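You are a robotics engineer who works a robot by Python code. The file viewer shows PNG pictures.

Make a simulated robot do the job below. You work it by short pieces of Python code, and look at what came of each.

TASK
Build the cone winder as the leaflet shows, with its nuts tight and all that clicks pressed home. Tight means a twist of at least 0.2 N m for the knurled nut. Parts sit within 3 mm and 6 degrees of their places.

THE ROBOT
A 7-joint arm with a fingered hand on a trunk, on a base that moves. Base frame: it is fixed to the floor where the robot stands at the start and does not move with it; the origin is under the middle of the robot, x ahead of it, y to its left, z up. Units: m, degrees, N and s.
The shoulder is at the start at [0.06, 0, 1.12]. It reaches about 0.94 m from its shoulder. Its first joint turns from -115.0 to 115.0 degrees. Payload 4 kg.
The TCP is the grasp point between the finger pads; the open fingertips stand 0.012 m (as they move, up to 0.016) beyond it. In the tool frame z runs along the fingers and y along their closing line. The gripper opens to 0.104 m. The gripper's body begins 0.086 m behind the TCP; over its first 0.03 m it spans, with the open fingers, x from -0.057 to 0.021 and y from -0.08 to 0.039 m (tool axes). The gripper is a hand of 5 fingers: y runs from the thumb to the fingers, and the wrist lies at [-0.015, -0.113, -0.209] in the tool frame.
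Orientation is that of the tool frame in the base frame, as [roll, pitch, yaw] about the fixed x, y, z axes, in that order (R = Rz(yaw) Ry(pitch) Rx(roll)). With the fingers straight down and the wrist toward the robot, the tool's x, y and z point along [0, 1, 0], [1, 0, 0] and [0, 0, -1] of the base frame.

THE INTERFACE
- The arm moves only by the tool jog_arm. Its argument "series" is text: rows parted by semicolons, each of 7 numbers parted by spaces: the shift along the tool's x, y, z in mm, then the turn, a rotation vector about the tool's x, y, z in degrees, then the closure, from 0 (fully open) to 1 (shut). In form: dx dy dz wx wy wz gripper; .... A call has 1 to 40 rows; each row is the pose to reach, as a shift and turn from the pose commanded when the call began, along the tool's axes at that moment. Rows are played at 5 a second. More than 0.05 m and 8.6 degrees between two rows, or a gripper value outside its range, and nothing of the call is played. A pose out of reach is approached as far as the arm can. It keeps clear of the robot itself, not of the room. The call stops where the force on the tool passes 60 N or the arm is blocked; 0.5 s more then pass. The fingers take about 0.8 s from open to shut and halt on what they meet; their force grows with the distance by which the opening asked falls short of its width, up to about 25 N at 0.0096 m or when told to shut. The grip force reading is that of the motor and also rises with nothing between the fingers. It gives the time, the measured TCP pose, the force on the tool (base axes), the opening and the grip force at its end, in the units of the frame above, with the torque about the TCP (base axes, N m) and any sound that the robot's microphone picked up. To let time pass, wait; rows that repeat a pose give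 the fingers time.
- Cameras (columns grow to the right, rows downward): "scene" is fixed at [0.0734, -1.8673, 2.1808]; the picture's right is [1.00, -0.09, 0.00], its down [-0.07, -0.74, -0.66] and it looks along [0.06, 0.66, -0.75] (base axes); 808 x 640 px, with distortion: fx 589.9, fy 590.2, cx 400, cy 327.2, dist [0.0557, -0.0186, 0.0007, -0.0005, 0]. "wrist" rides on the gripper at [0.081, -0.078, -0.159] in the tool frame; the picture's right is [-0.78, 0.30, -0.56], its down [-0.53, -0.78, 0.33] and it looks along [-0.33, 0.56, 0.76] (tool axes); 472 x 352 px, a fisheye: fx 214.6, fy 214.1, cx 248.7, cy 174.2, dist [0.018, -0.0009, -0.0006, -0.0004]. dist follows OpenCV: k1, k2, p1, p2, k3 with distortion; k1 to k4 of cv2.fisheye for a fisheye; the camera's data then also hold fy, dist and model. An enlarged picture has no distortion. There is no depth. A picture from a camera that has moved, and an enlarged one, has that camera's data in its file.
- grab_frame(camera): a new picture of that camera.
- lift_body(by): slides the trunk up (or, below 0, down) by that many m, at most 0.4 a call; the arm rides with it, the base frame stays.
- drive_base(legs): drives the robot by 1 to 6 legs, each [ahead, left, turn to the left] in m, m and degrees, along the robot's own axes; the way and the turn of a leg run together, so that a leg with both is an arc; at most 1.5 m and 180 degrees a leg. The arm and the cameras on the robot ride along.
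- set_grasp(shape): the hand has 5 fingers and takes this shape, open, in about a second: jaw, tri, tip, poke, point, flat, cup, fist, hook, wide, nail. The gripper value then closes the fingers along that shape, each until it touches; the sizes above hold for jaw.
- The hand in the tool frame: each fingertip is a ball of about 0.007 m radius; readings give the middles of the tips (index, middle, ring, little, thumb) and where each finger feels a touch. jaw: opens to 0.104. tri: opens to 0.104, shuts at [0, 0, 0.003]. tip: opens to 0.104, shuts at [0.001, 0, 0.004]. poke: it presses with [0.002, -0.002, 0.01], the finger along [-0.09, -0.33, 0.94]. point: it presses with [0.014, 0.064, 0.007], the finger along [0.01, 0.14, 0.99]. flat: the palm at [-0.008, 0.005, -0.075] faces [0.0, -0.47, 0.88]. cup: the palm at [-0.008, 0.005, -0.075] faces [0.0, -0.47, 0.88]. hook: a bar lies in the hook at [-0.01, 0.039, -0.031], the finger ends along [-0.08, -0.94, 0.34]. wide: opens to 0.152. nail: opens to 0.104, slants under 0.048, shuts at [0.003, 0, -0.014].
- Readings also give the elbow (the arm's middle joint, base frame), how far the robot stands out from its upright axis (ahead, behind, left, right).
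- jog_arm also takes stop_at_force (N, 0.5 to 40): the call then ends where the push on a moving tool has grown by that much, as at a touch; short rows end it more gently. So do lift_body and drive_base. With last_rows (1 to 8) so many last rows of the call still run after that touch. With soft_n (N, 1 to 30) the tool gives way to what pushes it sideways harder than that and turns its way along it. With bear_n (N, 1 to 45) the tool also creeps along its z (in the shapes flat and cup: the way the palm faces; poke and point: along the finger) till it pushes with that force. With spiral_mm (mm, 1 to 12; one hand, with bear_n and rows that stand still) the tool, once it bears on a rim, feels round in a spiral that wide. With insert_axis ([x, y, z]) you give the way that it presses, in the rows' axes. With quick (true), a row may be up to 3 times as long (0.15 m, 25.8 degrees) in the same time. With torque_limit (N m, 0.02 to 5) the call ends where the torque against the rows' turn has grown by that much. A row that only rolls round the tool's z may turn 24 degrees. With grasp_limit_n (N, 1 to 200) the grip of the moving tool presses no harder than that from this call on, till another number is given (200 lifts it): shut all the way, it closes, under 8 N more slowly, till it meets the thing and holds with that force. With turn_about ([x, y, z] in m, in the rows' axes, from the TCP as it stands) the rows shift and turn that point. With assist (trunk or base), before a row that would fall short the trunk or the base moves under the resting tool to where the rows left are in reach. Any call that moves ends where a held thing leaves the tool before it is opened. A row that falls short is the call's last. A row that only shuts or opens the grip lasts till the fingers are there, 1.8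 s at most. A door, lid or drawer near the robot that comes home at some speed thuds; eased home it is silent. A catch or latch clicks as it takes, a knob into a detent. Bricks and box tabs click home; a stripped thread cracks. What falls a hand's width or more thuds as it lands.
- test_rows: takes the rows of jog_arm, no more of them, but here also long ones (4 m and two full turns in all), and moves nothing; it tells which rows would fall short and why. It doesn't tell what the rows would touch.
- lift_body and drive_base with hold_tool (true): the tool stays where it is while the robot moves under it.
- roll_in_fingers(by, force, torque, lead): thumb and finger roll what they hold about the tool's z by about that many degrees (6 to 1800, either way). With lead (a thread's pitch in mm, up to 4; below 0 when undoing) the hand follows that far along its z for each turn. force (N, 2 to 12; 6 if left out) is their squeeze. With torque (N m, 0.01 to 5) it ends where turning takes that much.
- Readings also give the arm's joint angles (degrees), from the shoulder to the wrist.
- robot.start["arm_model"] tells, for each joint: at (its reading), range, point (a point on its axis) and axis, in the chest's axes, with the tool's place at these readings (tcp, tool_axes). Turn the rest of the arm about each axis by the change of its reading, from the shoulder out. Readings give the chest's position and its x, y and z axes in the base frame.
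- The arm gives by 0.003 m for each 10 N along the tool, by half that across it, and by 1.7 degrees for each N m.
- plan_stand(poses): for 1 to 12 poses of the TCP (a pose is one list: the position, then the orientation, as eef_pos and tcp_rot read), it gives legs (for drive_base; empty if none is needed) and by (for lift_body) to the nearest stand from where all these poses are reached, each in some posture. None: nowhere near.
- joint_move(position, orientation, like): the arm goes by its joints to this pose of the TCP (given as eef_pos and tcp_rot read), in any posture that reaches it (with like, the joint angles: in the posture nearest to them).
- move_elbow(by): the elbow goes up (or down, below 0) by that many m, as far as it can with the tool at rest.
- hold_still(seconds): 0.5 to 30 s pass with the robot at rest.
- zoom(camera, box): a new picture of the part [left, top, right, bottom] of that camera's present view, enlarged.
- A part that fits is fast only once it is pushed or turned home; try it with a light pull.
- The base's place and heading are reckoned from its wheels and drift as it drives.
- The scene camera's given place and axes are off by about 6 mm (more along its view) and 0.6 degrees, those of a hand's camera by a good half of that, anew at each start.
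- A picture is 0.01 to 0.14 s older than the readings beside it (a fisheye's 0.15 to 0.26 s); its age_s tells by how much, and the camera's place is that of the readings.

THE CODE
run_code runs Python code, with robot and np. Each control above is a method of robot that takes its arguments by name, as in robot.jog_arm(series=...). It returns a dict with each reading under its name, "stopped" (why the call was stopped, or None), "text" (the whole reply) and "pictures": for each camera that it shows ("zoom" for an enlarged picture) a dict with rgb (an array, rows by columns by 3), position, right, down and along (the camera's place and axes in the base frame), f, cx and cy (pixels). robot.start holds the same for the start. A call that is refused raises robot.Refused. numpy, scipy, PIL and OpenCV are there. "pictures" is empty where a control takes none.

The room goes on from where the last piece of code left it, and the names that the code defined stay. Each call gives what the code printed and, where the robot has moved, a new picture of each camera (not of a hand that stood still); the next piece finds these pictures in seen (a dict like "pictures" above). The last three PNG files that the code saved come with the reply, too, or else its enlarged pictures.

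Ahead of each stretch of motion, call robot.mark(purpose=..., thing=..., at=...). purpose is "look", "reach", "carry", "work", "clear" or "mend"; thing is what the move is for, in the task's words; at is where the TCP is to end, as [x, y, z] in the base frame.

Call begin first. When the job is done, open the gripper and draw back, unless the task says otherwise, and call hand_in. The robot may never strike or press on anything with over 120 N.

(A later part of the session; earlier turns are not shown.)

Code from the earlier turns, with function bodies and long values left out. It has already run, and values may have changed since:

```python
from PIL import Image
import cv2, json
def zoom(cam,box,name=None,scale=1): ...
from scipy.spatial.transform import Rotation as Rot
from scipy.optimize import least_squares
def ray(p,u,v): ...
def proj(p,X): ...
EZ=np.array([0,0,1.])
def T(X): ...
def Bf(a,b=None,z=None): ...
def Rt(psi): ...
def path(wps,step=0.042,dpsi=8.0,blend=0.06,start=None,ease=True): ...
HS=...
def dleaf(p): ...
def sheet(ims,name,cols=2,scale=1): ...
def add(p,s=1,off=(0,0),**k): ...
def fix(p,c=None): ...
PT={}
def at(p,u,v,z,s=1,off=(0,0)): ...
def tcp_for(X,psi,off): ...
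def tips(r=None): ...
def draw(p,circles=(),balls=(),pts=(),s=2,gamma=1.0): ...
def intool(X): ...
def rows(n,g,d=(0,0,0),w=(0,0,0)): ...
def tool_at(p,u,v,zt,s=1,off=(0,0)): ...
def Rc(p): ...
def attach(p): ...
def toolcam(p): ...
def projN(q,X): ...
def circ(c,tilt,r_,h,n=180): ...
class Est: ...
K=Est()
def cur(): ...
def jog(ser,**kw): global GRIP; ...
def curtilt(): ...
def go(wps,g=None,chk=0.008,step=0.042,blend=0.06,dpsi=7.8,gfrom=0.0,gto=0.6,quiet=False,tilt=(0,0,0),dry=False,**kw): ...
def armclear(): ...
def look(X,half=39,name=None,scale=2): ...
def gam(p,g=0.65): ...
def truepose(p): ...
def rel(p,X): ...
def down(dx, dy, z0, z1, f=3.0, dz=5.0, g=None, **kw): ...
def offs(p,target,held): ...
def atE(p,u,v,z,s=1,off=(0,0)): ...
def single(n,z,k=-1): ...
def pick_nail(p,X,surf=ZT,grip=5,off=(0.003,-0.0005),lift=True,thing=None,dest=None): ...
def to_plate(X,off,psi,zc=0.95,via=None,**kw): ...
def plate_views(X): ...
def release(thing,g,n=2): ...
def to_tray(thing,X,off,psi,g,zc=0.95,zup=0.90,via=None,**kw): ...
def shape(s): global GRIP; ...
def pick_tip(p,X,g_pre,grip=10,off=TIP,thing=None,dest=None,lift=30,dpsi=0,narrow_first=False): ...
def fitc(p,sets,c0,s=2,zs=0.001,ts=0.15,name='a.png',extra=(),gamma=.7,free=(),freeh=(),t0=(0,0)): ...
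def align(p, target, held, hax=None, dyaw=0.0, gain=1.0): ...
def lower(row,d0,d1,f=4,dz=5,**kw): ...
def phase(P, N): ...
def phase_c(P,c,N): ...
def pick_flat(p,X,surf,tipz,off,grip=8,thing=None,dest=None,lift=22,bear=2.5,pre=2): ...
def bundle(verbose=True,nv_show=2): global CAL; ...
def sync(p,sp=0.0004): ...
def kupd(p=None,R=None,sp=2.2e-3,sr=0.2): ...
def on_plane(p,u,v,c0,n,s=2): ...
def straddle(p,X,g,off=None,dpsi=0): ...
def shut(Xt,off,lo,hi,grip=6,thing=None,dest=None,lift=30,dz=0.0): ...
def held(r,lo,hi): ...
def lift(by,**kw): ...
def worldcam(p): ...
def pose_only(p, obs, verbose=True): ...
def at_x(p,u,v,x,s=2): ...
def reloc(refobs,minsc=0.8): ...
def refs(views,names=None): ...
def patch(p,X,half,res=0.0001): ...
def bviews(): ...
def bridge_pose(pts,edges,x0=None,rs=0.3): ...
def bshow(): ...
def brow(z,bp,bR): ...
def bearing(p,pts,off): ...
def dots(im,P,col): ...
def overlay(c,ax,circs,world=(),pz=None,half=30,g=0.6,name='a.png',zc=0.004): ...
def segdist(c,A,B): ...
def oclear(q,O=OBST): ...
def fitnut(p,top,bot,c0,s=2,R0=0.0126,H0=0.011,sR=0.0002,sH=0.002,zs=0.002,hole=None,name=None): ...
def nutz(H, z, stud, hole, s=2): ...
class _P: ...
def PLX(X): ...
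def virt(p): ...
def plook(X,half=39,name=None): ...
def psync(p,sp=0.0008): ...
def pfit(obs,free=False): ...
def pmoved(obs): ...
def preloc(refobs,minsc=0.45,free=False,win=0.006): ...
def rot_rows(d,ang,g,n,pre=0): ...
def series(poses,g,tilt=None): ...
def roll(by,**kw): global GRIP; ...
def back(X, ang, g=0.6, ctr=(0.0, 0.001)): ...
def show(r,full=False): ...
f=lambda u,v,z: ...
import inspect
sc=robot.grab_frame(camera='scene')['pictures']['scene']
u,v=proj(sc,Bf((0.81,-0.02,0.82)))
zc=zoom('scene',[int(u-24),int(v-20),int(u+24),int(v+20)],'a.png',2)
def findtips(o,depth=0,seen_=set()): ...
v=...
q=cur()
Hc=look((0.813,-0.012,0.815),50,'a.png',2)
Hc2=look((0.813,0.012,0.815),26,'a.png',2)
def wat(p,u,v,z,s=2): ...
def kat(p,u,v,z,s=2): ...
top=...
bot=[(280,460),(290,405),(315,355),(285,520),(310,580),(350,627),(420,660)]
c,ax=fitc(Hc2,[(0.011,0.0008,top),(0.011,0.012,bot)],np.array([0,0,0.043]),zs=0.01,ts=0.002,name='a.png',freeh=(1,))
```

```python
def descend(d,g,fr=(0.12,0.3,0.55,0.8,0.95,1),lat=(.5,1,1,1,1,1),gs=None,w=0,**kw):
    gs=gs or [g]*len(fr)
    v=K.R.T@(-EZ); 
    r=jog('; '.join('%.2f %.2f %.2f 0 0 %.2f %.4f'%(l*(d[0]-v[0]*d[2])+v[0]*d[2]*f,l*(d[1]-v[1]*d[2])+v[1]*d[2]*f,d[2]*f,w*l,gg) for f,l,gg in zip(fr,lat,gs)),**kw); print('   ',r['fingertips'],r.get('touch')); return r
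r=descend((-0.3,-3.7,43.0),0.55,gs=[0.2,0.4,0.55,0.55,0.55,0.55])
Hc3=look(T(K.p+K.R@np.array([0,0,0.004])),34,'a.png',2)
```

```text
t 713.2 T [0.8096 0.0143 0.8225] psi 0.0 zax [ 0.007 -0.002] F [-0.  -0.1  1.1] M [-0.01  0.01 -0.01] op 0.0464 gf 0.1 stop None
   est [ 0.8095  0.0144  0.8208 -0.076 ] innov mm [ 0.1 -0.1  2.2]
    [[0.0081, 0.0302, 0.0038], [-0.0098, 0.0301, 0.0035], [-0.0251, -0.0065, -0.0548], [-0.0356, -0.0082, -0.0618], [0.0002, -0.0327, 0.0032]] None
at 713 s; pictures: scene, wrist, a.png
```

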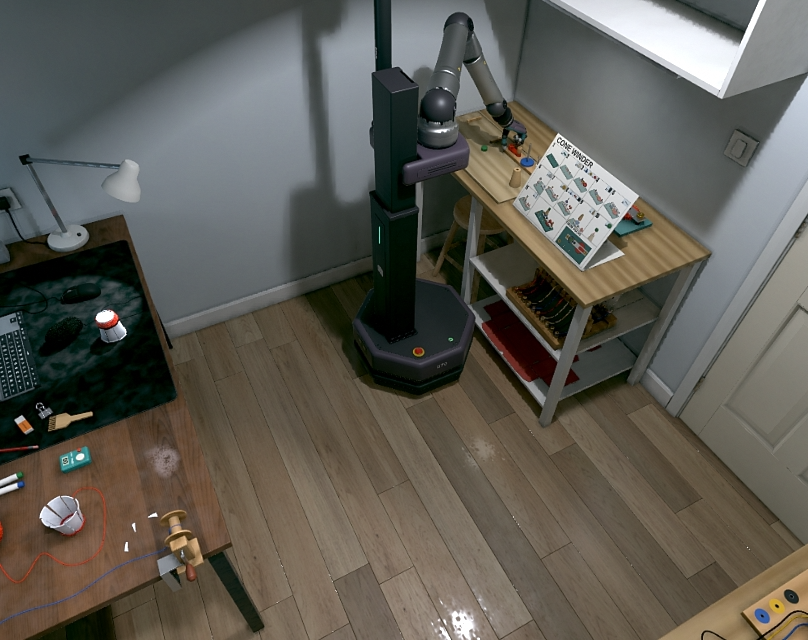

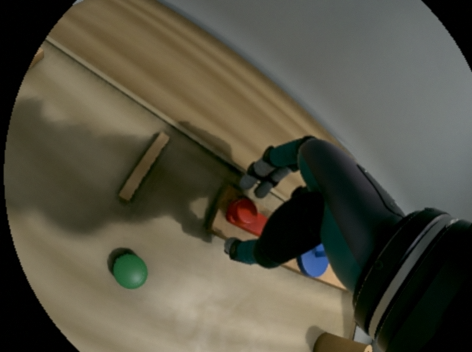

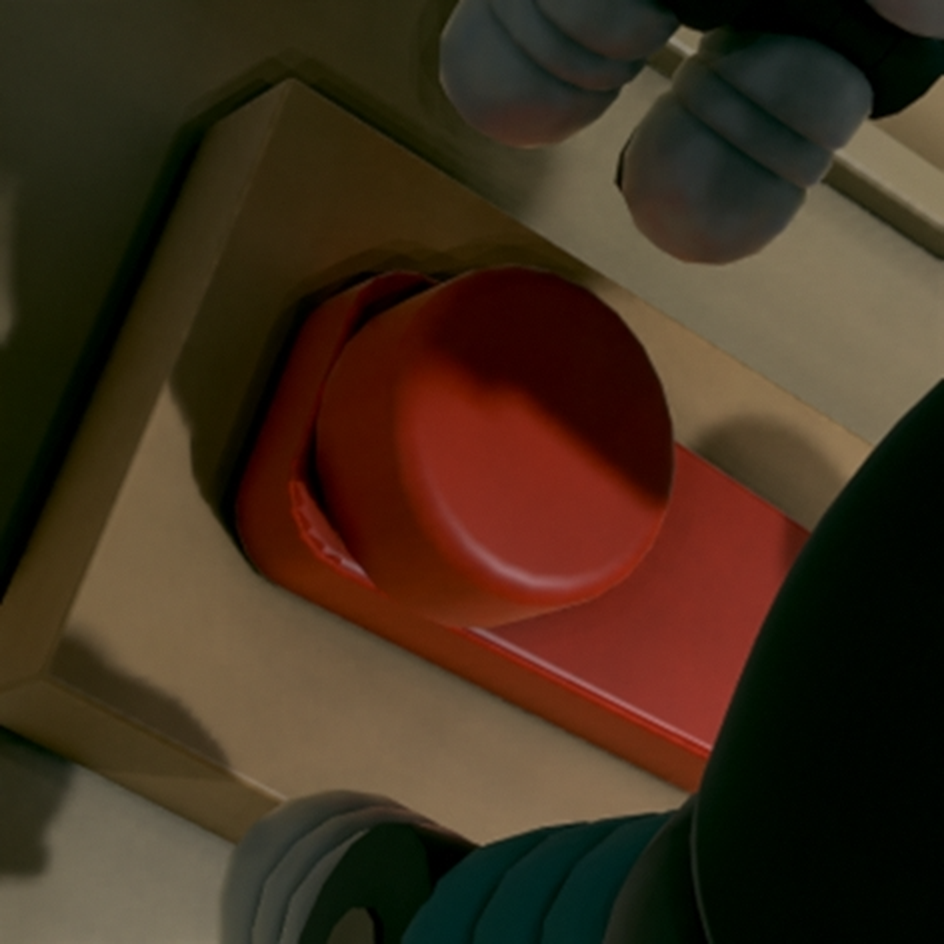

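```python
top3=[(520,267),(580,283),(630,325),(662,385),(674,450),(668,510),(640,560),(590,598),(540,604),(470,572),(420,510),(398,440),(402,360),(445,290)]
bot3=[(316,440),(324,380),(350,335),(325,500),(348,550),(378,590),(450,626)]
for R_ in (0.011,0.0115,0.012):
    c3,ax=fitc(Hc3,[(R_,0.0008,top3),(R_,0.013,bot3)],np.array([0,0,-0.001]),zs=0.02,ts=0.002,name='a.png',freeh=(1,))
    c2,ax=fitc(Hc2,[(R_,0.0008,top),(R_,0.013,bot)],np.array([0,0,0.042]),zs=0.02,ts=0.002,name=None,freeh=(1,))
    print(R_,(c2-c3)*1000)
print(Hc2['R'].T@(Hc3['tcp']-Hc2['tcp'])*1000)
```

```text
centre mm [ 4.4  -3.28 -9.66] axis [ 0.001 -0.     1.   ] rms px 0.94 r,h [(11.0, 0.8), (11.0, 10.87)]
centre mm [ 3.07 -7.2  32.61] axis [ 0.001 -0.     1.   ] rms px 1.13 r,h [(11.0, 0.8), (11.0, 11.3)]
0.011 [-1.3289 -3.9166 42.2655]
centre mm [ 0.87  0.2  -2.78] axis [ 0.001 -0.     1.   ] rms px 0.94 r,h [(11.5, 0.8), (11.5, 11.32)]
centre mm [-0.52 -3.89 41.4 ] axis [ 0.001 -0.     1.   ] rms px 1.13 r,h [(11.5, 0.8), (11.5, 11.77)]
0.0115 [-1.3876 -4.0959 44.1809]
centre mm [-2.67  3.69  4.09] axis [ 0.001 -0.     1.   ] rms px 0.94 r,h [(12.0, 0.8), (12.0, 11.78)]
centre mm [-4.11 -0.59 50.19] axis [ 0.001 -0.     1.   ] rms px 1.12 r,h [(12.0, 0.8), (12.0, 12.24)]
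0.012 [-1.4462 -4.2753 46.0954]
[-2.008  -3.6064 45.0425]
at 713 s; pictures: a.png
```

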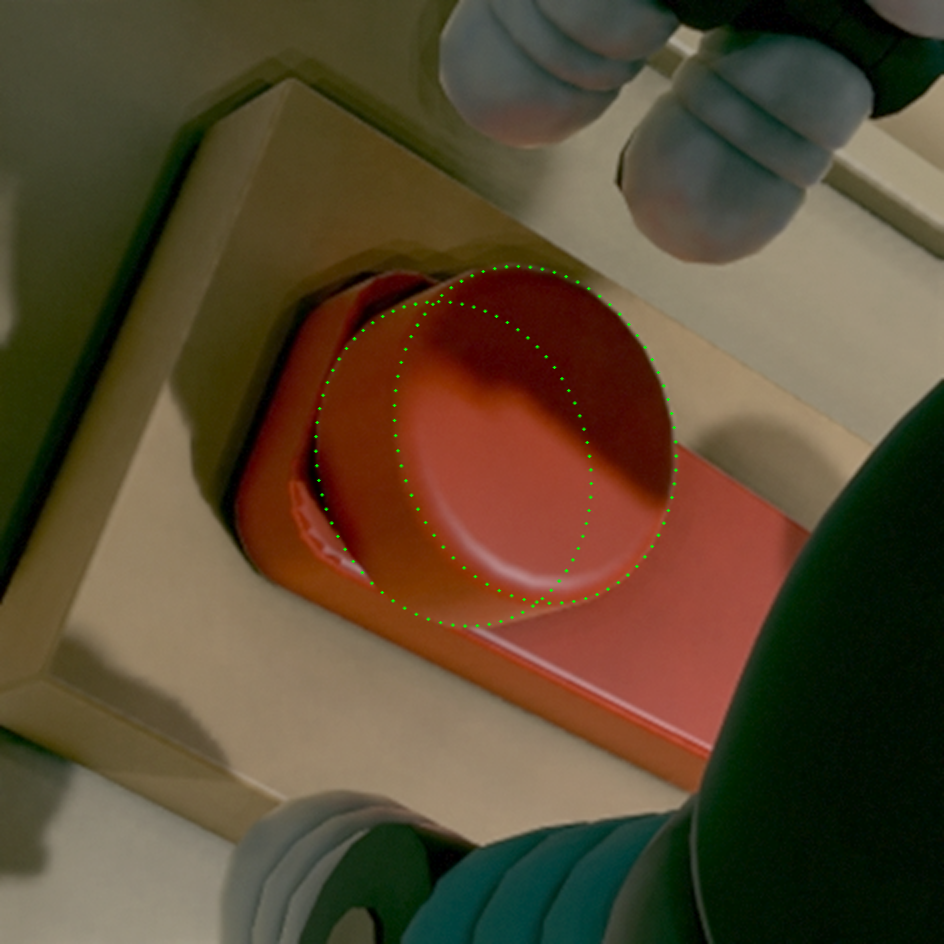

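```python
print(Hc2['tcp'],Hc3['tcp'])
r=jog('1.0 0.7 1.2 0 0 0 0.66; '+rows(2,1.0,(1.0,0.7,1.2)),grasp_limit_n=9); print(r['fingertips'],r.get('touch'))
Hc4=look(T(K.p+K.R@np.array([0,0,0.004])),34,'a.png',2)
```

```text
[0.7506 0.3126 0.865 ] [0.7484 0.3095 0.8199]
t 715.4 T [0.8087 0.0146 0.8205] psi -0.1 zax [ 0.01  -0.004] F [ 1.7 -0.5  0.7] M [-0.03 -0.05 -0.01] op 0.0152 gf 8.8 stop None
   est [ 0.81    0.0152  0.8196 -0.0652] innov mm [-1.5 -0.7  1.1]
[[0.0088, 0.0131, 0.0048], [-0.0098, 0.0155, 0.0044], [-0.0248, -0.0073, -0.0621], [-0.0359, -0.0068, -0.0674], [0.0003, -0.0165, 0.0025]] [[0.0066, 0.01, 0.0038], [-0.0068, 0.0125, 0.0089], None, None, [-0.0012, -0.011, 0.0042]]
at 715 s; pictures: scene, wrist, a.png
```

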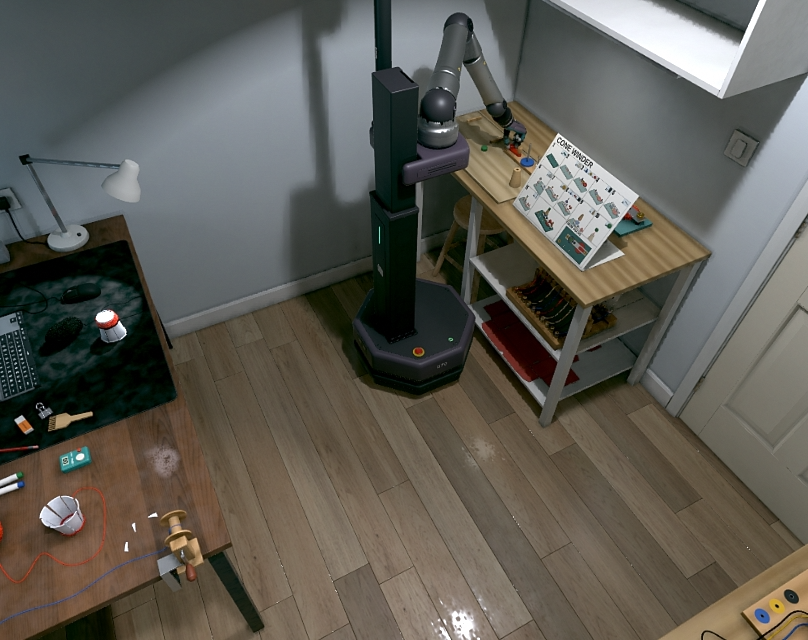

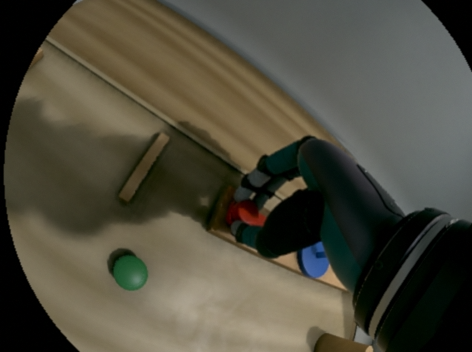

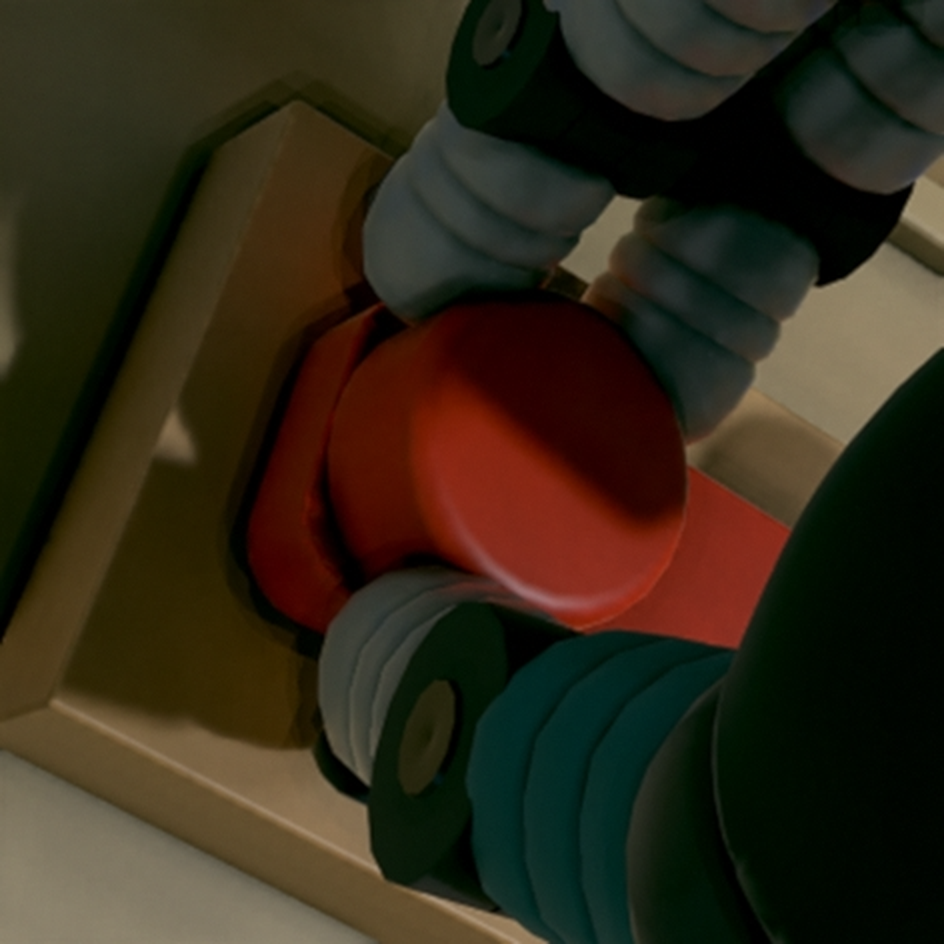

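```python
robot.mark(purpose='carry',thing='crank',at=Bf(PLX(PT['redhub'])+np.array([0,0,0.02])).tolist())
r=jog('; '.join('0 0 %.1f 0 0 0 1'%-d for d in (3,9,17,28,38,42))); print(r['fingertips'],r.get('touch'))
Hc5=look(T(K.p+K.R@np.array([-0.005,0,0.012])),36,'a.png',2)
u,v=proj(sc,K.p+np.array([0,0,-0.01]))
zc2=zoom('scene',[int(u-24),int(v-20),int(u+34),int(v+26)],'b.png',2)
```

```text
t 717.1 T [0.8089 0.0154 0.8595] psi -0.1 zax [ 0.009 -0.002] F [ 0.4 -0.6  0.4] M [ 0.05 -0.03 -0.03] op 0.0154 gf 9.3 stop None
   est [ 0.8094  0.0152  0.8613 -0.1048] innov mm [-0.5  0.2 -2. ]
[[0.0088, 0.0131, 0.0048], [-0.009, 0.0144, 0.0045], [-0.0249, -0.003, -0.0655], [-0.037, -0.0049, -0.0703], [0.0007, -0.0169, 0.0028]] [[0.0071, 0.0106, 0.005], [-0.006, 0.0114, 0.0075], None, None, [-0.0002, -0.0107, 0.0045]]
at 717 s; pictures: scene, wrist, a.png, b.png
```

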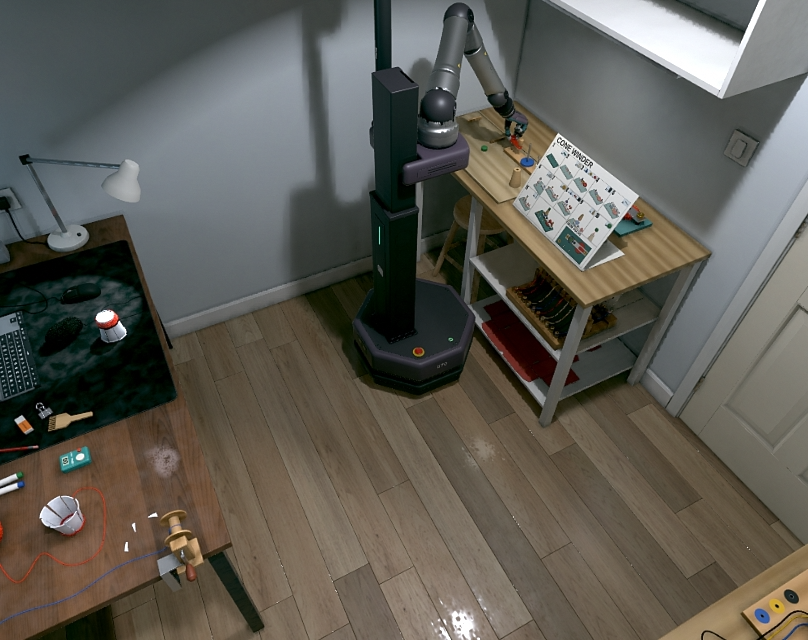

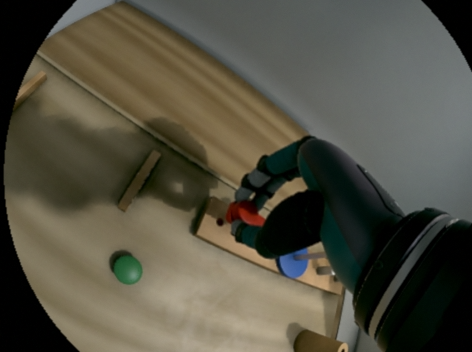

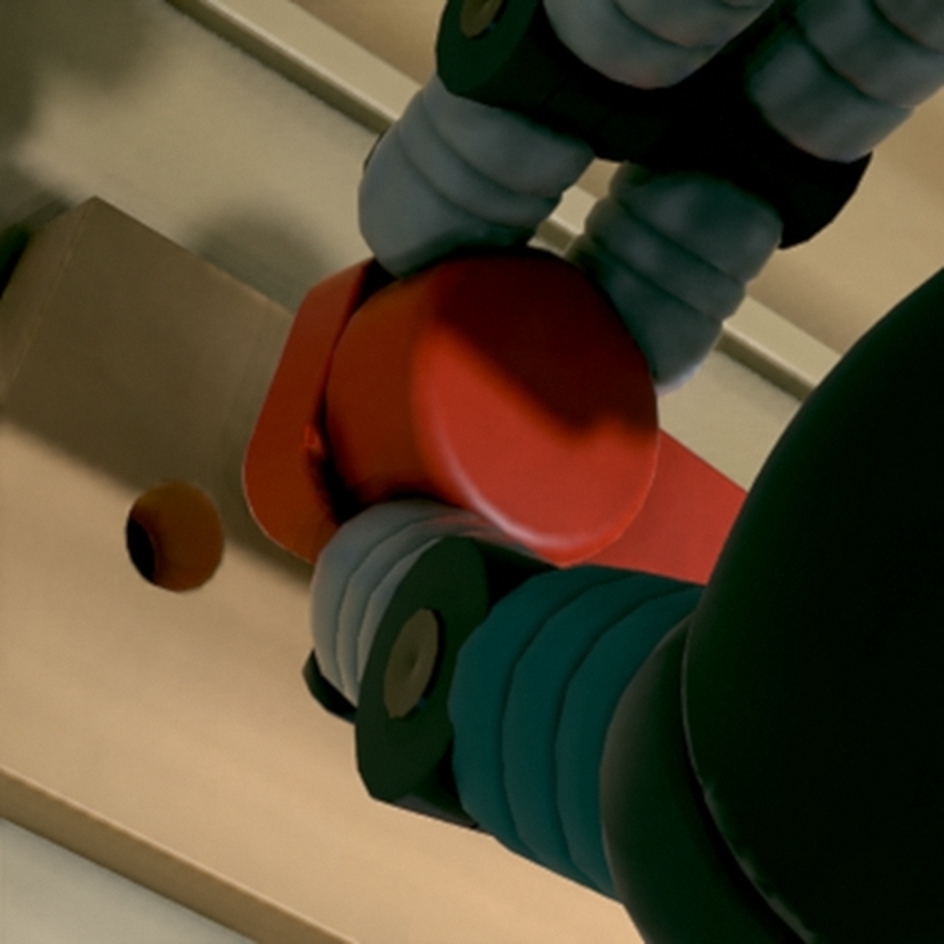

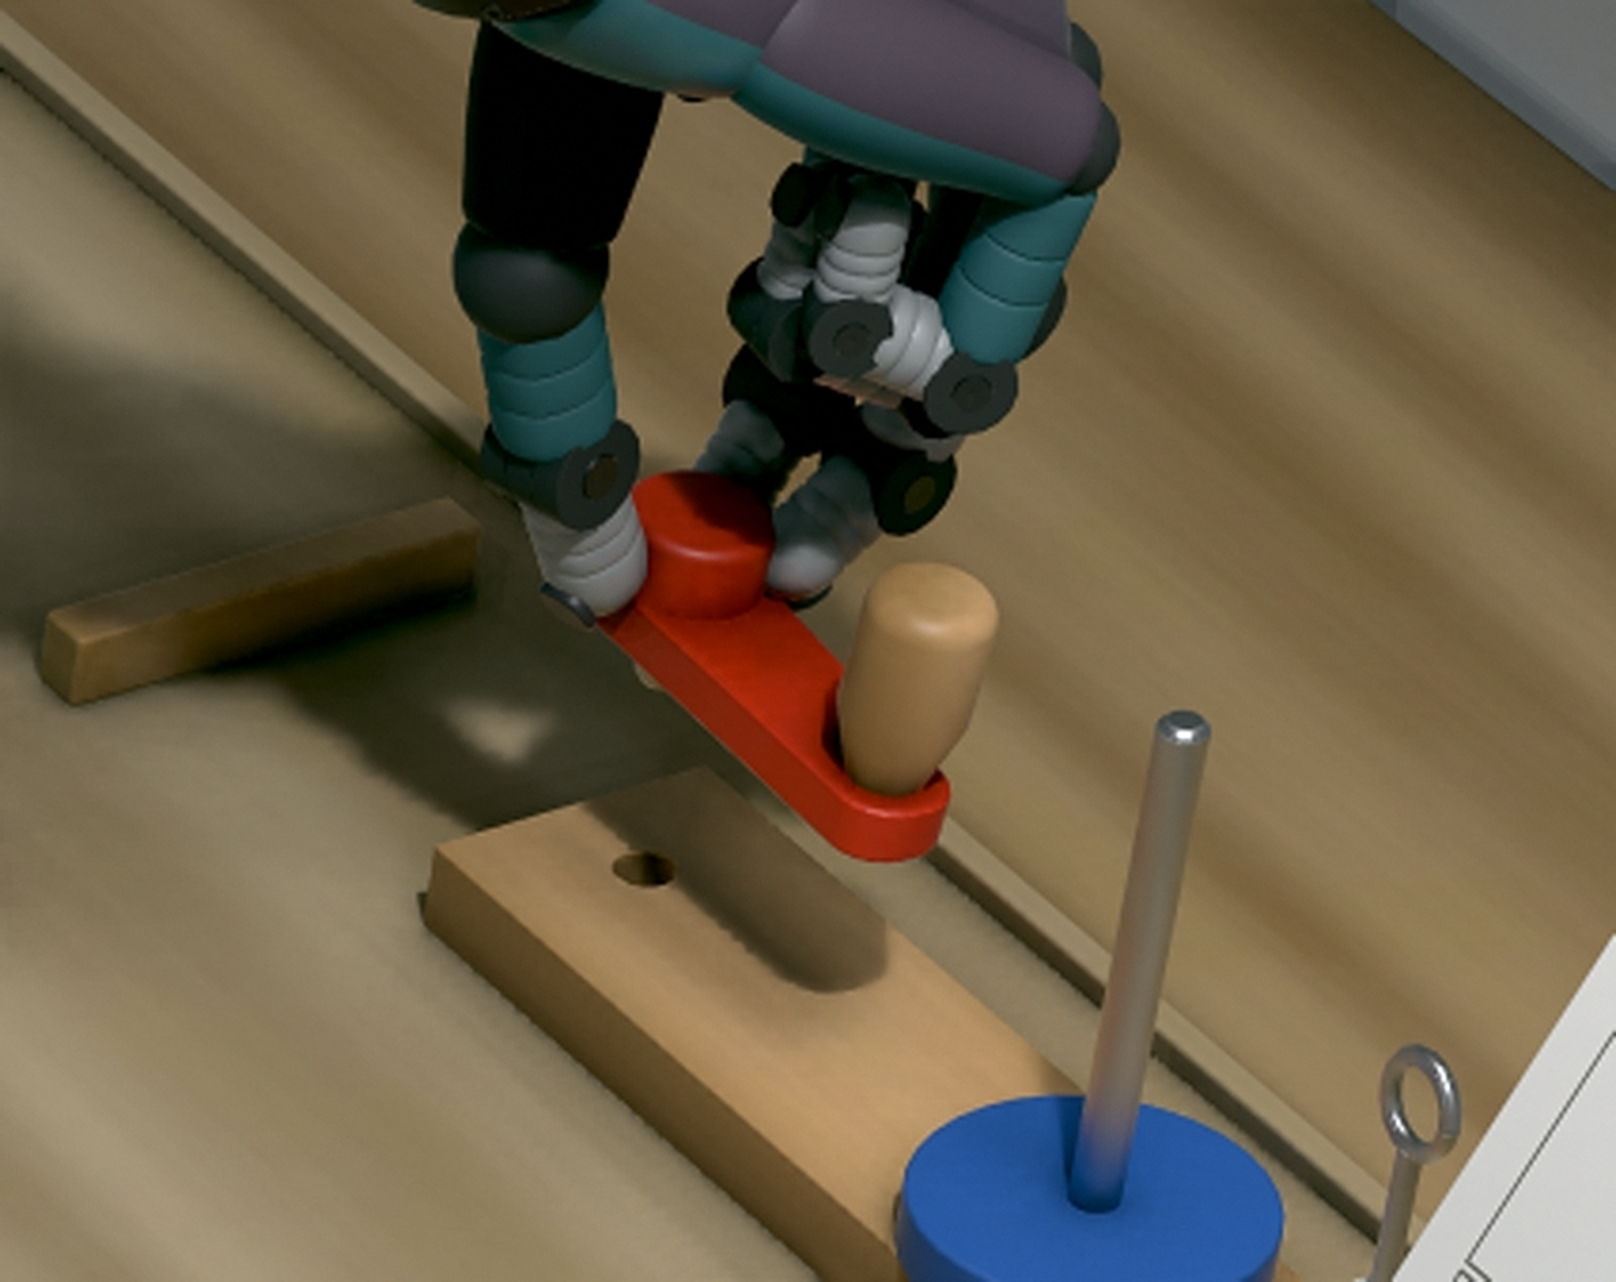

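```python
Hc6=look(T(K.p+K.R@np.array([-0.004,0,0.008])),27,None,2)
def sv(p,name,g=0.6,s=2):
    im=cv2.resize((255*(p['rgb']/255.)**g).astype(np.uint8),None,fx=s,fy=s,interpolation=cv2.INTER_CUBIC); Image.fromarray(im).save(name)
sv(Hc6,'a.png')
u,v=proj(sc,K.p+np.array([0,0,-0.01]))
zc3=zoom('scene',[int(u-8),int(v-9),int(u+16),int(v+12)],'b.png',1)
print(zc3['rgb'].shape, zc3['f'], zc['rgb'].shape, zc2['rgb'].shape)
```

```text
(641, 808, 3) 9330.9 (641, 808, 3) (641, 808, 3)
at 717 s; pictures: a.png, b.png
```

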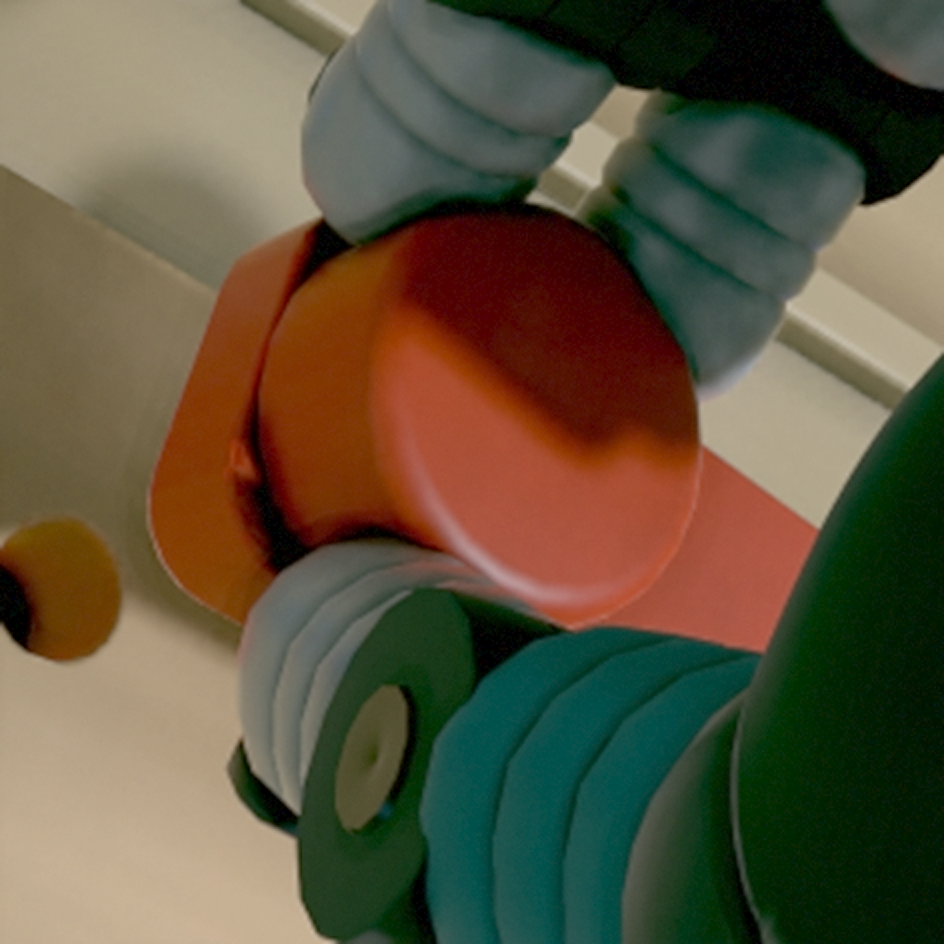

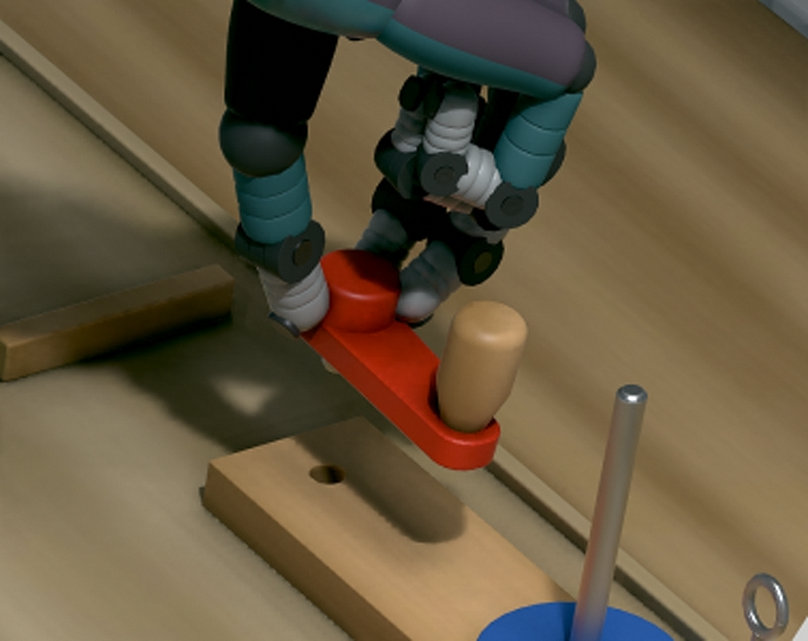

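```python
def crank_curves(s):
    Rb,Hb,Ta,W,rc,xe,L,Hk,rk,W2,Le,rc2=s
    t=np.linspace(0,2*np.pi,240,endpoint=False); cc=lambda x0,r_,z_: np.c_[x0+r_*np.cos(t),r_*np.sin(t),np.full(len(t),z_)]
    def outline(z_,ins=0):
        P=[]
        for (cx,cy,r_,a0) in [(xe-rc,W-rc,rc,0),(-Le+rc2,W2-rc2,rc2,90),(-Le+rc2,-W2+rc2,rc2,180),(xe-rc,-W+rc,rc,270)]:
            for a in np.radians(np.linspace(a0,a0+90,20)): P.append((cx+(r_-ins)*np.cos(a),cy+(r_-ins)*np.sin(a),z_))
        P=np.array(P+[P[0]]); d=np.r_[0,np.cumsum(np.linalg.norm(np.diff(P,axis=0),axis=1)+1e-9)]; ss=np.linspace(0,d[-1],600,endpoint=False)
        return np.c_[[np.interp(ss,d,P[:,k]) for k in range(3)]].T
    return dict(A=cc(0,Rb,0.8),B=cc(0,Rb,Hb),C=outline(Hb+Ta-0.3),D=outline(Hb+0.4),KT=cc(-L,rk,Hb-Hk),KB=cc(-L,6.5,Hb),P=cc(0,3.5,Hb+Ta+10))
def cres(q,curves,Rm,tv,obs,s=2,duv=(0,0)):
    o=[]
    for k,P in obs.items():
        C=projN(q,curves[k]/1000@Rm.T+tv)+duv; P=(np.array(P,float)+.5)/s-.5
        j=np.linalg.norm(C[None]-P[:,None],axis=2).argmin(1); t=C[(j+1)%len(C)]-C[j-1]; t/=np.linalg.norm(t,axis=1)[:,None]; d=P-C[j]
        o+=list(d[:,0]*t[:,1]-d[:,1]*t[:,0])
    return o
o2=dict(A=top,B=bot,C=[(300,303),(260,378),(220,460),(201,520),(203,570),(230,607),(400,687),(650,798),(860,897),(340,284)],D=[(690,444),(800,510),(930,592)])
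o3=dict(A=top3,B=bot3,C=[(310,316),(275,400),(245,470),(237,520),(255,565),(400,640),(550,715),(680,785),(345,290)],D=[(690,450),(790,518)])
o6=dict(A=[(470,211),(530,207),(600,232),(660,305),(692,385),(701,460),(688,535),(650,585),(600,620),(372,400),(385,315),(410,235),(395,485)],B=[(258,400),(266,335),(292,288),(264,465),(285,520)],C=[(235,262),(205,340),(175,420),(152,485),(152,540),(180,588),(230,618),(270,240)],D=[(715,455),(800,517)])
sb=dict(A=[(670,477),(620,487),(590,512),(720,487),(755,515),(762,540)],B=[(670,640),(620,632),(720,630),(748,610)],KT=[(927,555),(885,563),(970,567)],KB=[(895,814),(865,806),(925,806)],C=[(890,889),(855,878),(930,879),(955,862),(800,834),(700,751),(600,669),(556,630)],D=[(790,626),(825,657)])
sa=dict(A=[(703,470),(660,478),(745,481),(772,510)],B=[(700,619),(665,611),(738,612)],KT=[(932,562),(895,570),(970,573)],KB=[(888,797),(862,790),(915,790)],C=[(885,861),(850,852),(920,853),(938,838),(800,812),(700,720),(620,645)],D=[(800,620),(830,655)])
Rup=Rt(0); qa=toolcam(Hc6); q2=toolcam(Hc2); q3=toolcam(Hc3)
s0=np.array([11.5,12,8,11,5,11.5,55,29,8,9,64,8.]); ssg=np.array([.05,1,1,1,2,1,5,5,1,1.5,5,1.5])
Xb=Bf(0.810,0.0137,0.8205); RK=K.R.copy(); PK=K.p.copy(); Rt2=RK.T@Rup
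def unp(x): return x[:12],x[12:15]/1000,x[15:18]/1000,x[18],x[19:21],x[21:24]/1000,x[24:27],x[27:29]
def resc(x):
    s,t2,t3,yb,du,ta,wa,du2=unp(x); cv_=crank_curves(s); Ry=Rot.from_rotvec([0,0,yb],degrees=True).as_matrix(); Ra=Rot.from_rotvec(wa,degrees=True).as_matrix()
    return np.r_[cres(q2,cv_,Rt2@Ry,t2,o2),cres(q3,cv_,Rt2@Ry,t3,o3),cres(zc,cv_,Rup@Ry,Xb,sb,duv=du),cres(qa,cv_,Ra,ta,o6),cres(zc2,cv_,RK@Ra,PK+RK@ta,sa,duv=du2),(s-s0)/ssg]
du0=np.array([673,524])/2-projN(zc,Xb); du20=np.array([703,512])/2-projN(zc2,PK+RK@np.array([0,0,-0.003])); print(du0,du20)
x0=np.r_[s0,-0.5,-3.9,41.4,0.9,0.2,-2.8,0,du0,0,0,-3,0,0,0,du20]
so=least_squares(resc,x0,loss='soft_l1'); s,t2,t3,yb,du,ta,wa,du2=unp(so.x)
print('shape',np.round(s,2),'t2',t2*1000,'t3',t3*1000,'yb',yb,'\nta',ta*1000,'wa',wa,'rms',np.sqrt(np.mean(so.fun**2)))
cov=np.linalg.inv(so.jac.T@so.jac); print(np.round(np.sqrt(np.diag(cov))[21:27],2))
Ra=Rot.from_rotvec(wa,degrees=True).as_matrix(); cv_=crank_curves(s)
def drawc(p,q,Rm,tv,name,duv=(0,0),g=.7,cv_=None):
    im=cv2.resize((255*(p['rgb']/255.)**g).astype(np.uint8),None,fx=2,fy=2,interpolation=cv2.INTER_CUBIC)
    for k,C in cv_.items(): dots(im,projN(q,C[::4]/1000@Rm.T+tv)+duv,(0,255,0))
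    Image.fromarray(im).save(name)
drawc(Hc6,qa,Ra,ta,'a.png',cv_=cv_); drawc(zc2,zc2,RK@Ra,PK+RK@ta,'b.png',du2,cv_=cv_)
print('peg tip',(ta+Ra@np.array([0,0,(s[1]+s[2]+10)/1000]))*1000,'axis',Ra[:,2])
```

```text
[1.0737 0.0814] [ 5.7701 10.0471]
shape [11.51 11.13  7.9  11.44  4.87 11.63 52.93 30.66  6.8   9.   63.85  7.66] t2 [ 0.178  -4.4354 39.9501] t3 [ 0.9313  0.2444 -2.8358] yb -0.591119606358993 
ta [-0.0626 -0.3614 -4.1243] wa [ 3.6252  4.6364 -0.6523] rms 1.2946150049821439
[0.4  0.38 0.76 0.43 0.3  0.37]
peg tip [ 2.2717 -2.2081 24.7504] axis [ 0.0804 -0.0636  0.9947]
at 717 s; pictures: a.png, b.png
```

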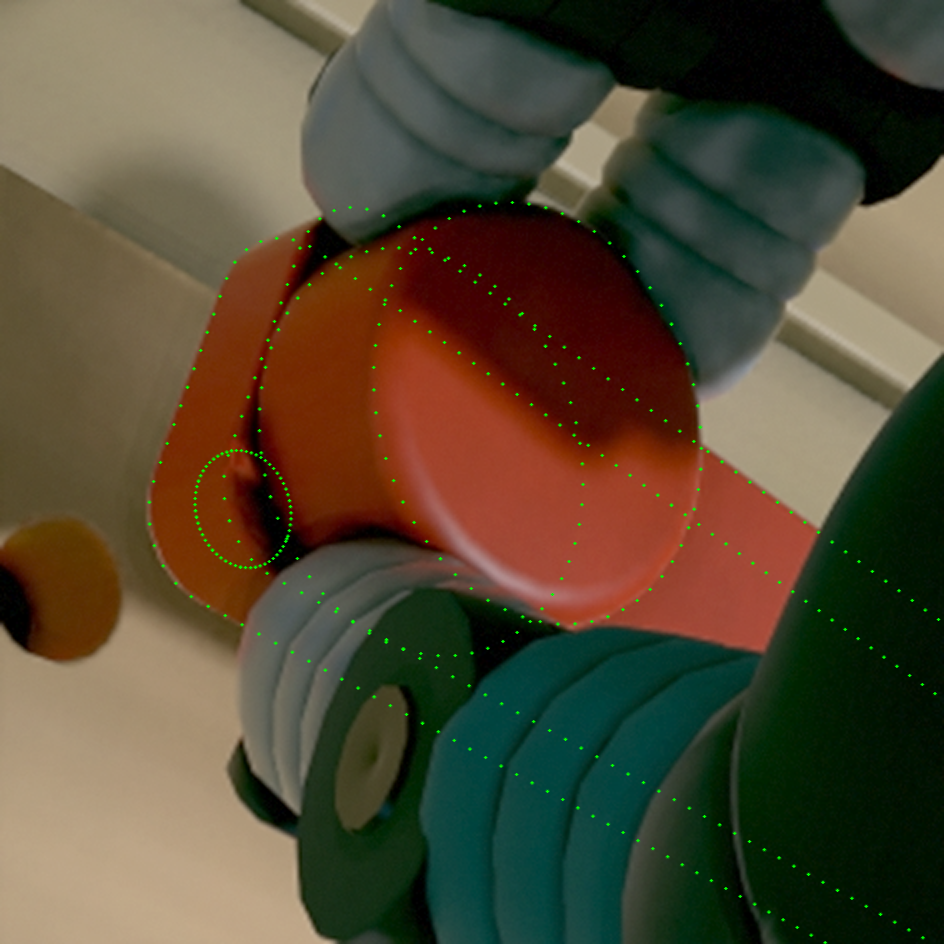

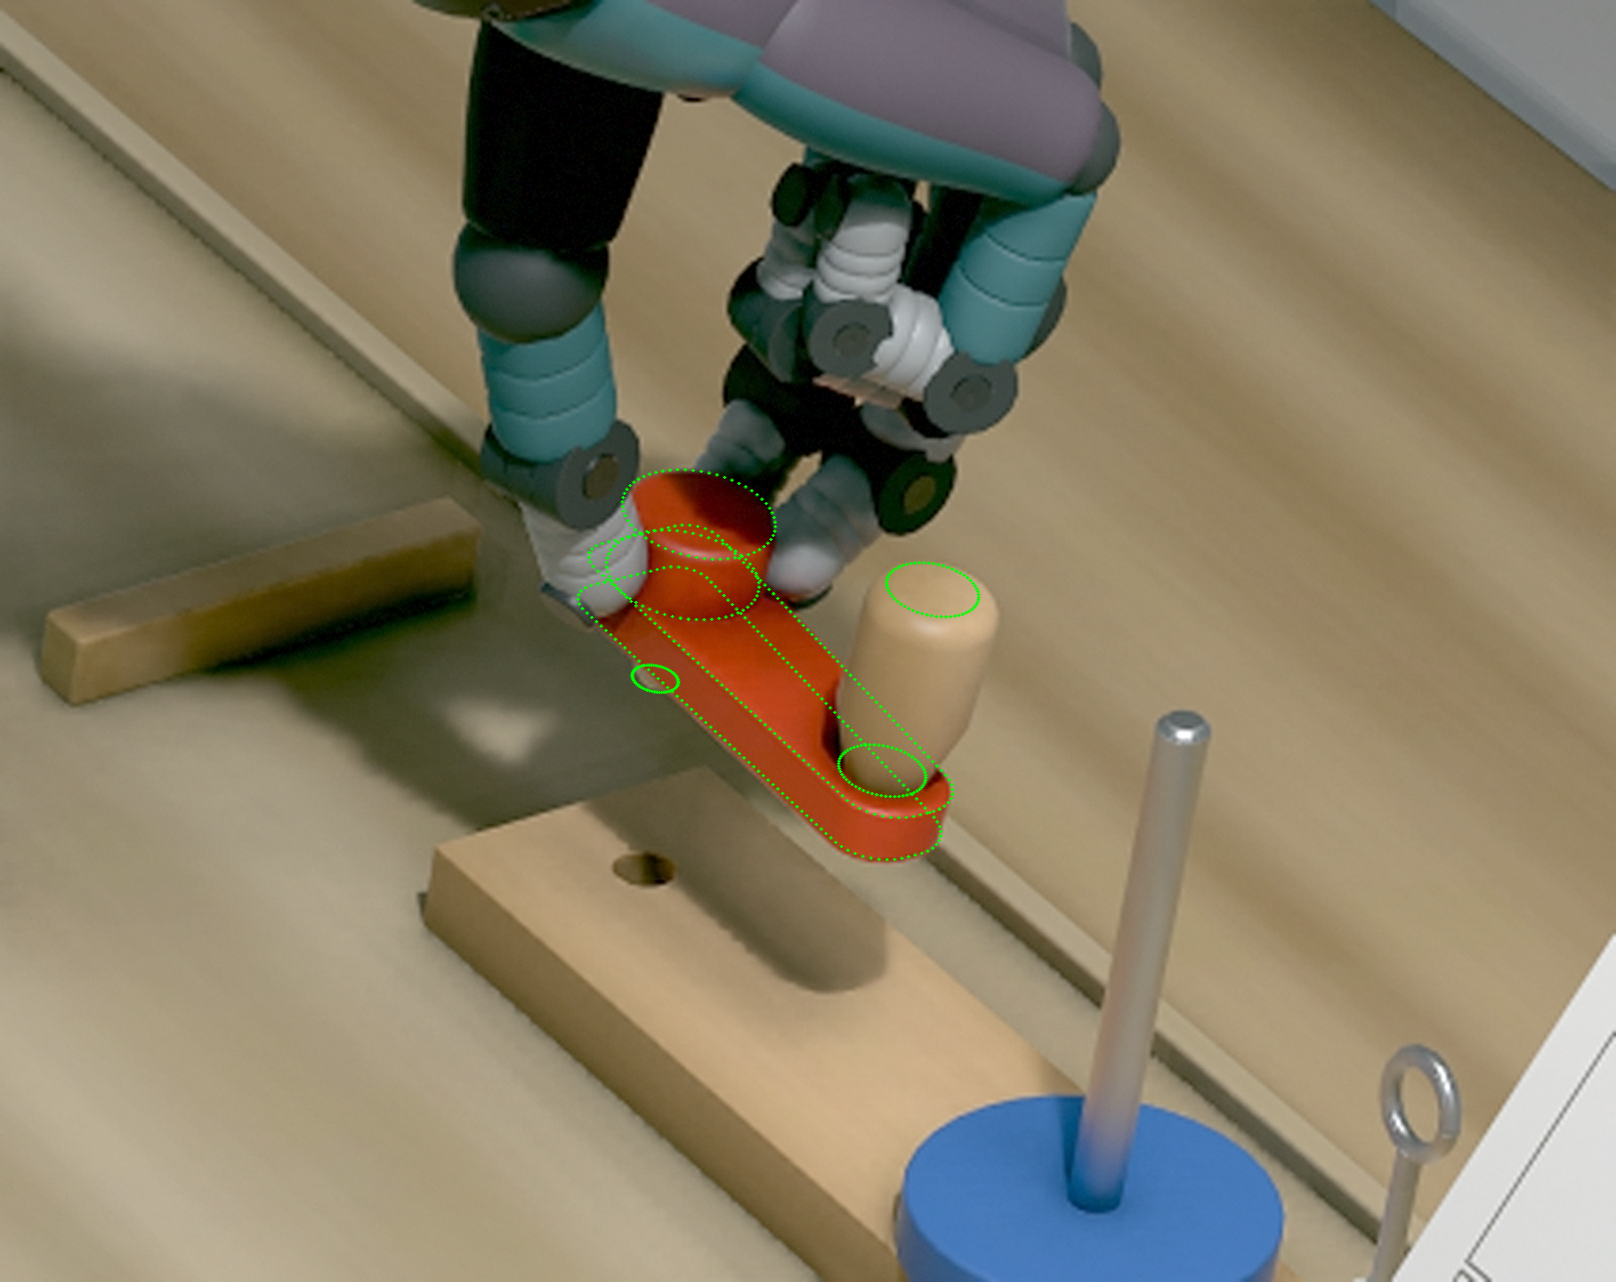

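```python
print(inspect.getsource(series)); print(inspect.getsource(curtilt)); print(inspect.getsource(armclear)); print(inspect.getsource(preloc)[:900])
PEG=ta+Ra@np.array([0,0,(s[1]+s[2]+9.7)/1000]); CAX=Ra[:,2].copy(); CS=s.copy(); CTA=ta.copy(); CRA=Ra.copy()
Xh=PLX(PT['redhub']); print(Xh, PLX(PT['bluehub']), PLX(PT['sR_t']))
def Rup_for(psi,hax,fx=1,fy=1):
    R=Rt(psi); a=np.array([hax[0]*fx,hax[1]*fy,0]); a[2]=np.sqrt(1-a@a); w=np.cross(R@a,-EZ); return Rot.from_rotvec(w).as_matrix()@R, np.degrees(w)
def clearR(p,R):
    S=[(T(p+R@np.array(c)),r) for c,r in HS]; return np.round([dleaf(c)-r for c,r in S],3)
for fy in (0,.5,1):
    R_,w_=Rup_for(0,CAX,1,fy); p_=Bf(Xh)-EZ*0.0097-R_@PEG; print(fy,T(p_),w_,clearR(p_,R_))
```

```text
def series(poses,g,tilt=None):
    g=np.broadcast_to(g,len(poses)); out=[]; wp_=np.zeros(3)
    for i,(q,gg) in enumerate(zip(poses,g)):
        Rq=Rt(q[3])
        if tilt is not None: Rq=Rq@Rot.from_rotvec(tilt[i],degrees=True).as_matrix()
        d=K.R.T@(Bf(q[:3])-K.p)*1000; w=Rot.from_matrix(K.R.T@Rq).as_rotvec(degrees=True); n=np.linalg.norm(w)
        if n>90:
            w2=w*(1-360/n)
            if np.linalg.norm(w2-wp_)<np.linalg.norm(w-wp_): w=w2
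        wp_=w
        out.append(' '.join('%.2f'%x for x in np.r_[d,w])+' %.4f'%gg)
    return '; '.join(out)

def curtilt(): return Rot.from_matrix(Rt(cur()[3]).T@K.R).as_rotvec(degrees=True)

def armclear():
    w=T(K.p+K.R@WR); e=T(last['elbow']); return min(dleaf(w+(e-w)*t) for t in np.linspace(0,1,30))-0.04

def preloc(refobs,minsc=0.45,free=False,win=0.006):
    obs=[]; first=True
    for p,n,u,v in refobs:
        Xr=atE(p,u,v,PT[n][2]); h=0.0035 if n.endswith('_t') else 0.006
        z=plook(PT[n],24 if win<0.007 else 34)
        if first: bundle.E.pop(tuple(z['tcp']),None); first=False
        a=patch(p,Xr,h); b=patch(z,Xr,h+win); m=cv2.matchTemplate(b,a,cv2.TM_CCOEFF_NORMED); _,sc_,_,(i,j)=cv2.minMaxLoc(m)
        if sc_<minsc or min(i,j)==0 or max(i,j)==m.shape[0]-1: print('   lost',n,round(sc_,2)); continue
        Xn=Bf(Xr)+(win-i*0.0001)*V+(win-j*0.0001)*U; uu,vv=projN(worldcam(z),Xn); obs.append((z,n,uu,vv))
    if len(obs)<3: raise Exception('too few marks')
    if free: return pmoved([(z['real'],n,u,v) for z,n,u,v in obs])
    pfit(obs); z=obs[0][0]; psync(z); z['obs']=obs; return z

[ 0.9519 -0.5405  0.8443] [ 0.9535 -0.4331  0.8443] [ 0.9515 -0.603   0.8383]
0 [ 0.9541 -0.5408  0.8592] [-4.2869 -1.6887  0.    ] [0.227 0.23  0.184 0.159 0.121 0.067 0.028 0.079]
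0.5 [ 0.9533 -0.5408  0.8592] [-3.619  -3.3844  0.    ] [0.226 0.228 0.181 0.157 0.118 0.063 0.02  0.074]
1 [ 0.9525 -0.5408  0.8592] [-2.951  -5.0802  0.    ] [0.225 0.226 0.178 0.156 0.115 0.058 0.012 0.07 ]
at 717 s; pictures: none, as the robot has not moved
```

```python
tl=(-1.8,-4.6,0); R_=Rt(-1)@Rot.from_rotvec(tl,degrees=True).as_matrix(); pe=T(Bf(Xh)+EZ*0.008-R_@PEG); print(pe)
q=cur(); wps=[(q[0],q[1],0.90,0),(0.90,-0.04,0.95,0),(0.96,-0.25,0.95,-1),(pe[0]+0.003,pe[1],0.945,-1),(pe[0],pe[1],pe[2],-1)]
go(wps,tilt=tl,dry=True,step=0.036)
P=path(wps,step=0.036); print(min(clearR(Bf(p[:3]),R_).min() for p in P[-14:]))
```

```text
[ 0.9533 -0.5408  0.8769]
rows 22 min leaf/back/left/cup/reach [0.033 0.056 0.261 0.071 0.052] [21 12  0 10 21]
every row is in reach
fingertips at the last pose, as now bent (base frame): [[1.095, -0.141, 0.872], [1.102, -0.158, 0.873], [1.087, -0.175, 0.944], [1.09, -0.186, 0.949], [1.07, -0.159, 0.873]]
0.028
at 717 s; pictures: scene, wrist
```

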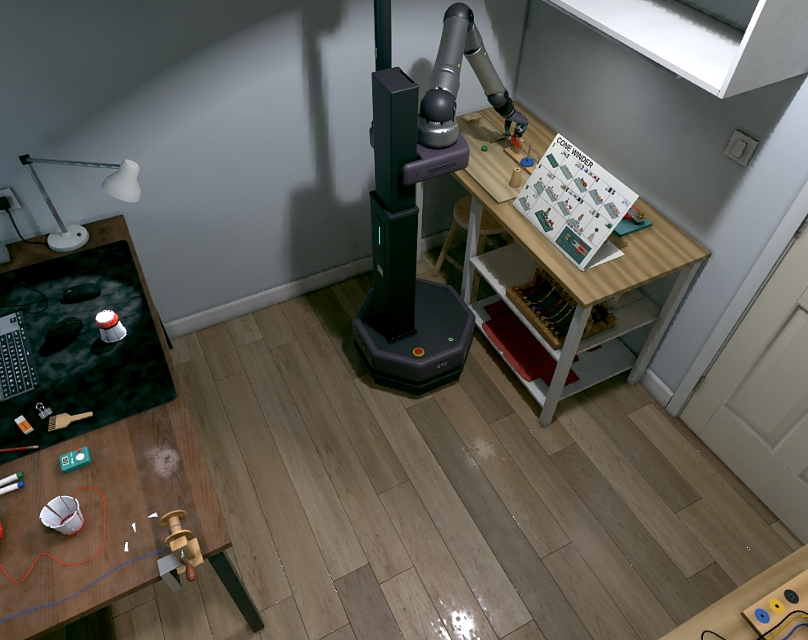

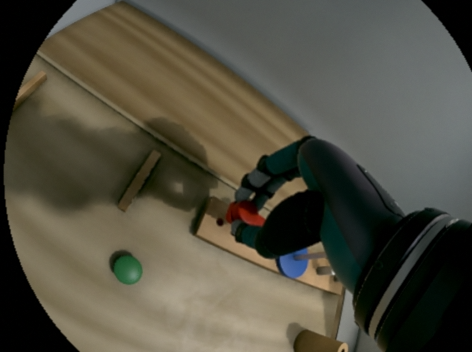

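```python
r=go(wps,tilt=tl,step=0.036); print(r['fingertips'],r.get('touch'))
Hc7=look(T(K.p+K.R@np.array([-0.004,0,0.014])),34,None,2); sv(Hc7,'b.png')
drawc(Hc7,toolcam(Hc7),CRA,CTA,'a.png',cv_=cv_)
```

```text
rows 22 min leaf/back/left/cup/reach [0.033 0.056 0.261 0.071 0.052] [21 12  0 10 21]
t 722.6 T [ 0.9536 -0.5412  0.8786] psi -0.9 zax [ 0.03  -0.075] F [ 0.4 -0.3 -1.5] M [ 0.   -0.02  0.02] op 0.0148 gf 9.1 stop None
   est [ 0.9534 -0.541   0.8775 -0.8995] innov mm [ 0.3 -0.3  1.7]
   q [45.3, 80.7, 33.6, 51.3, -24.8, 19.2, -28.0] elbow [ 0.5423 -0.463   1.2763] ideal [ 0.5958 -0.4022  1.2856] armclear 0.025
[[0.0088, 0.0131, 0.0048], [-0.009, 0.0144, 0.0045], [-0.0249, -0.003, -0.0655], [-0.037, -0.0049, -0.0703], [0.0007, -0.0169, 0.0028]] [[0.0065, 0.0099, 0.0052], [-0.0068, 0.0103, 0.0071], None, None, [0.0011, -0.0113, 0.0038]]
at 723 s; pictures: scene, wrist, b.png, a.png
```

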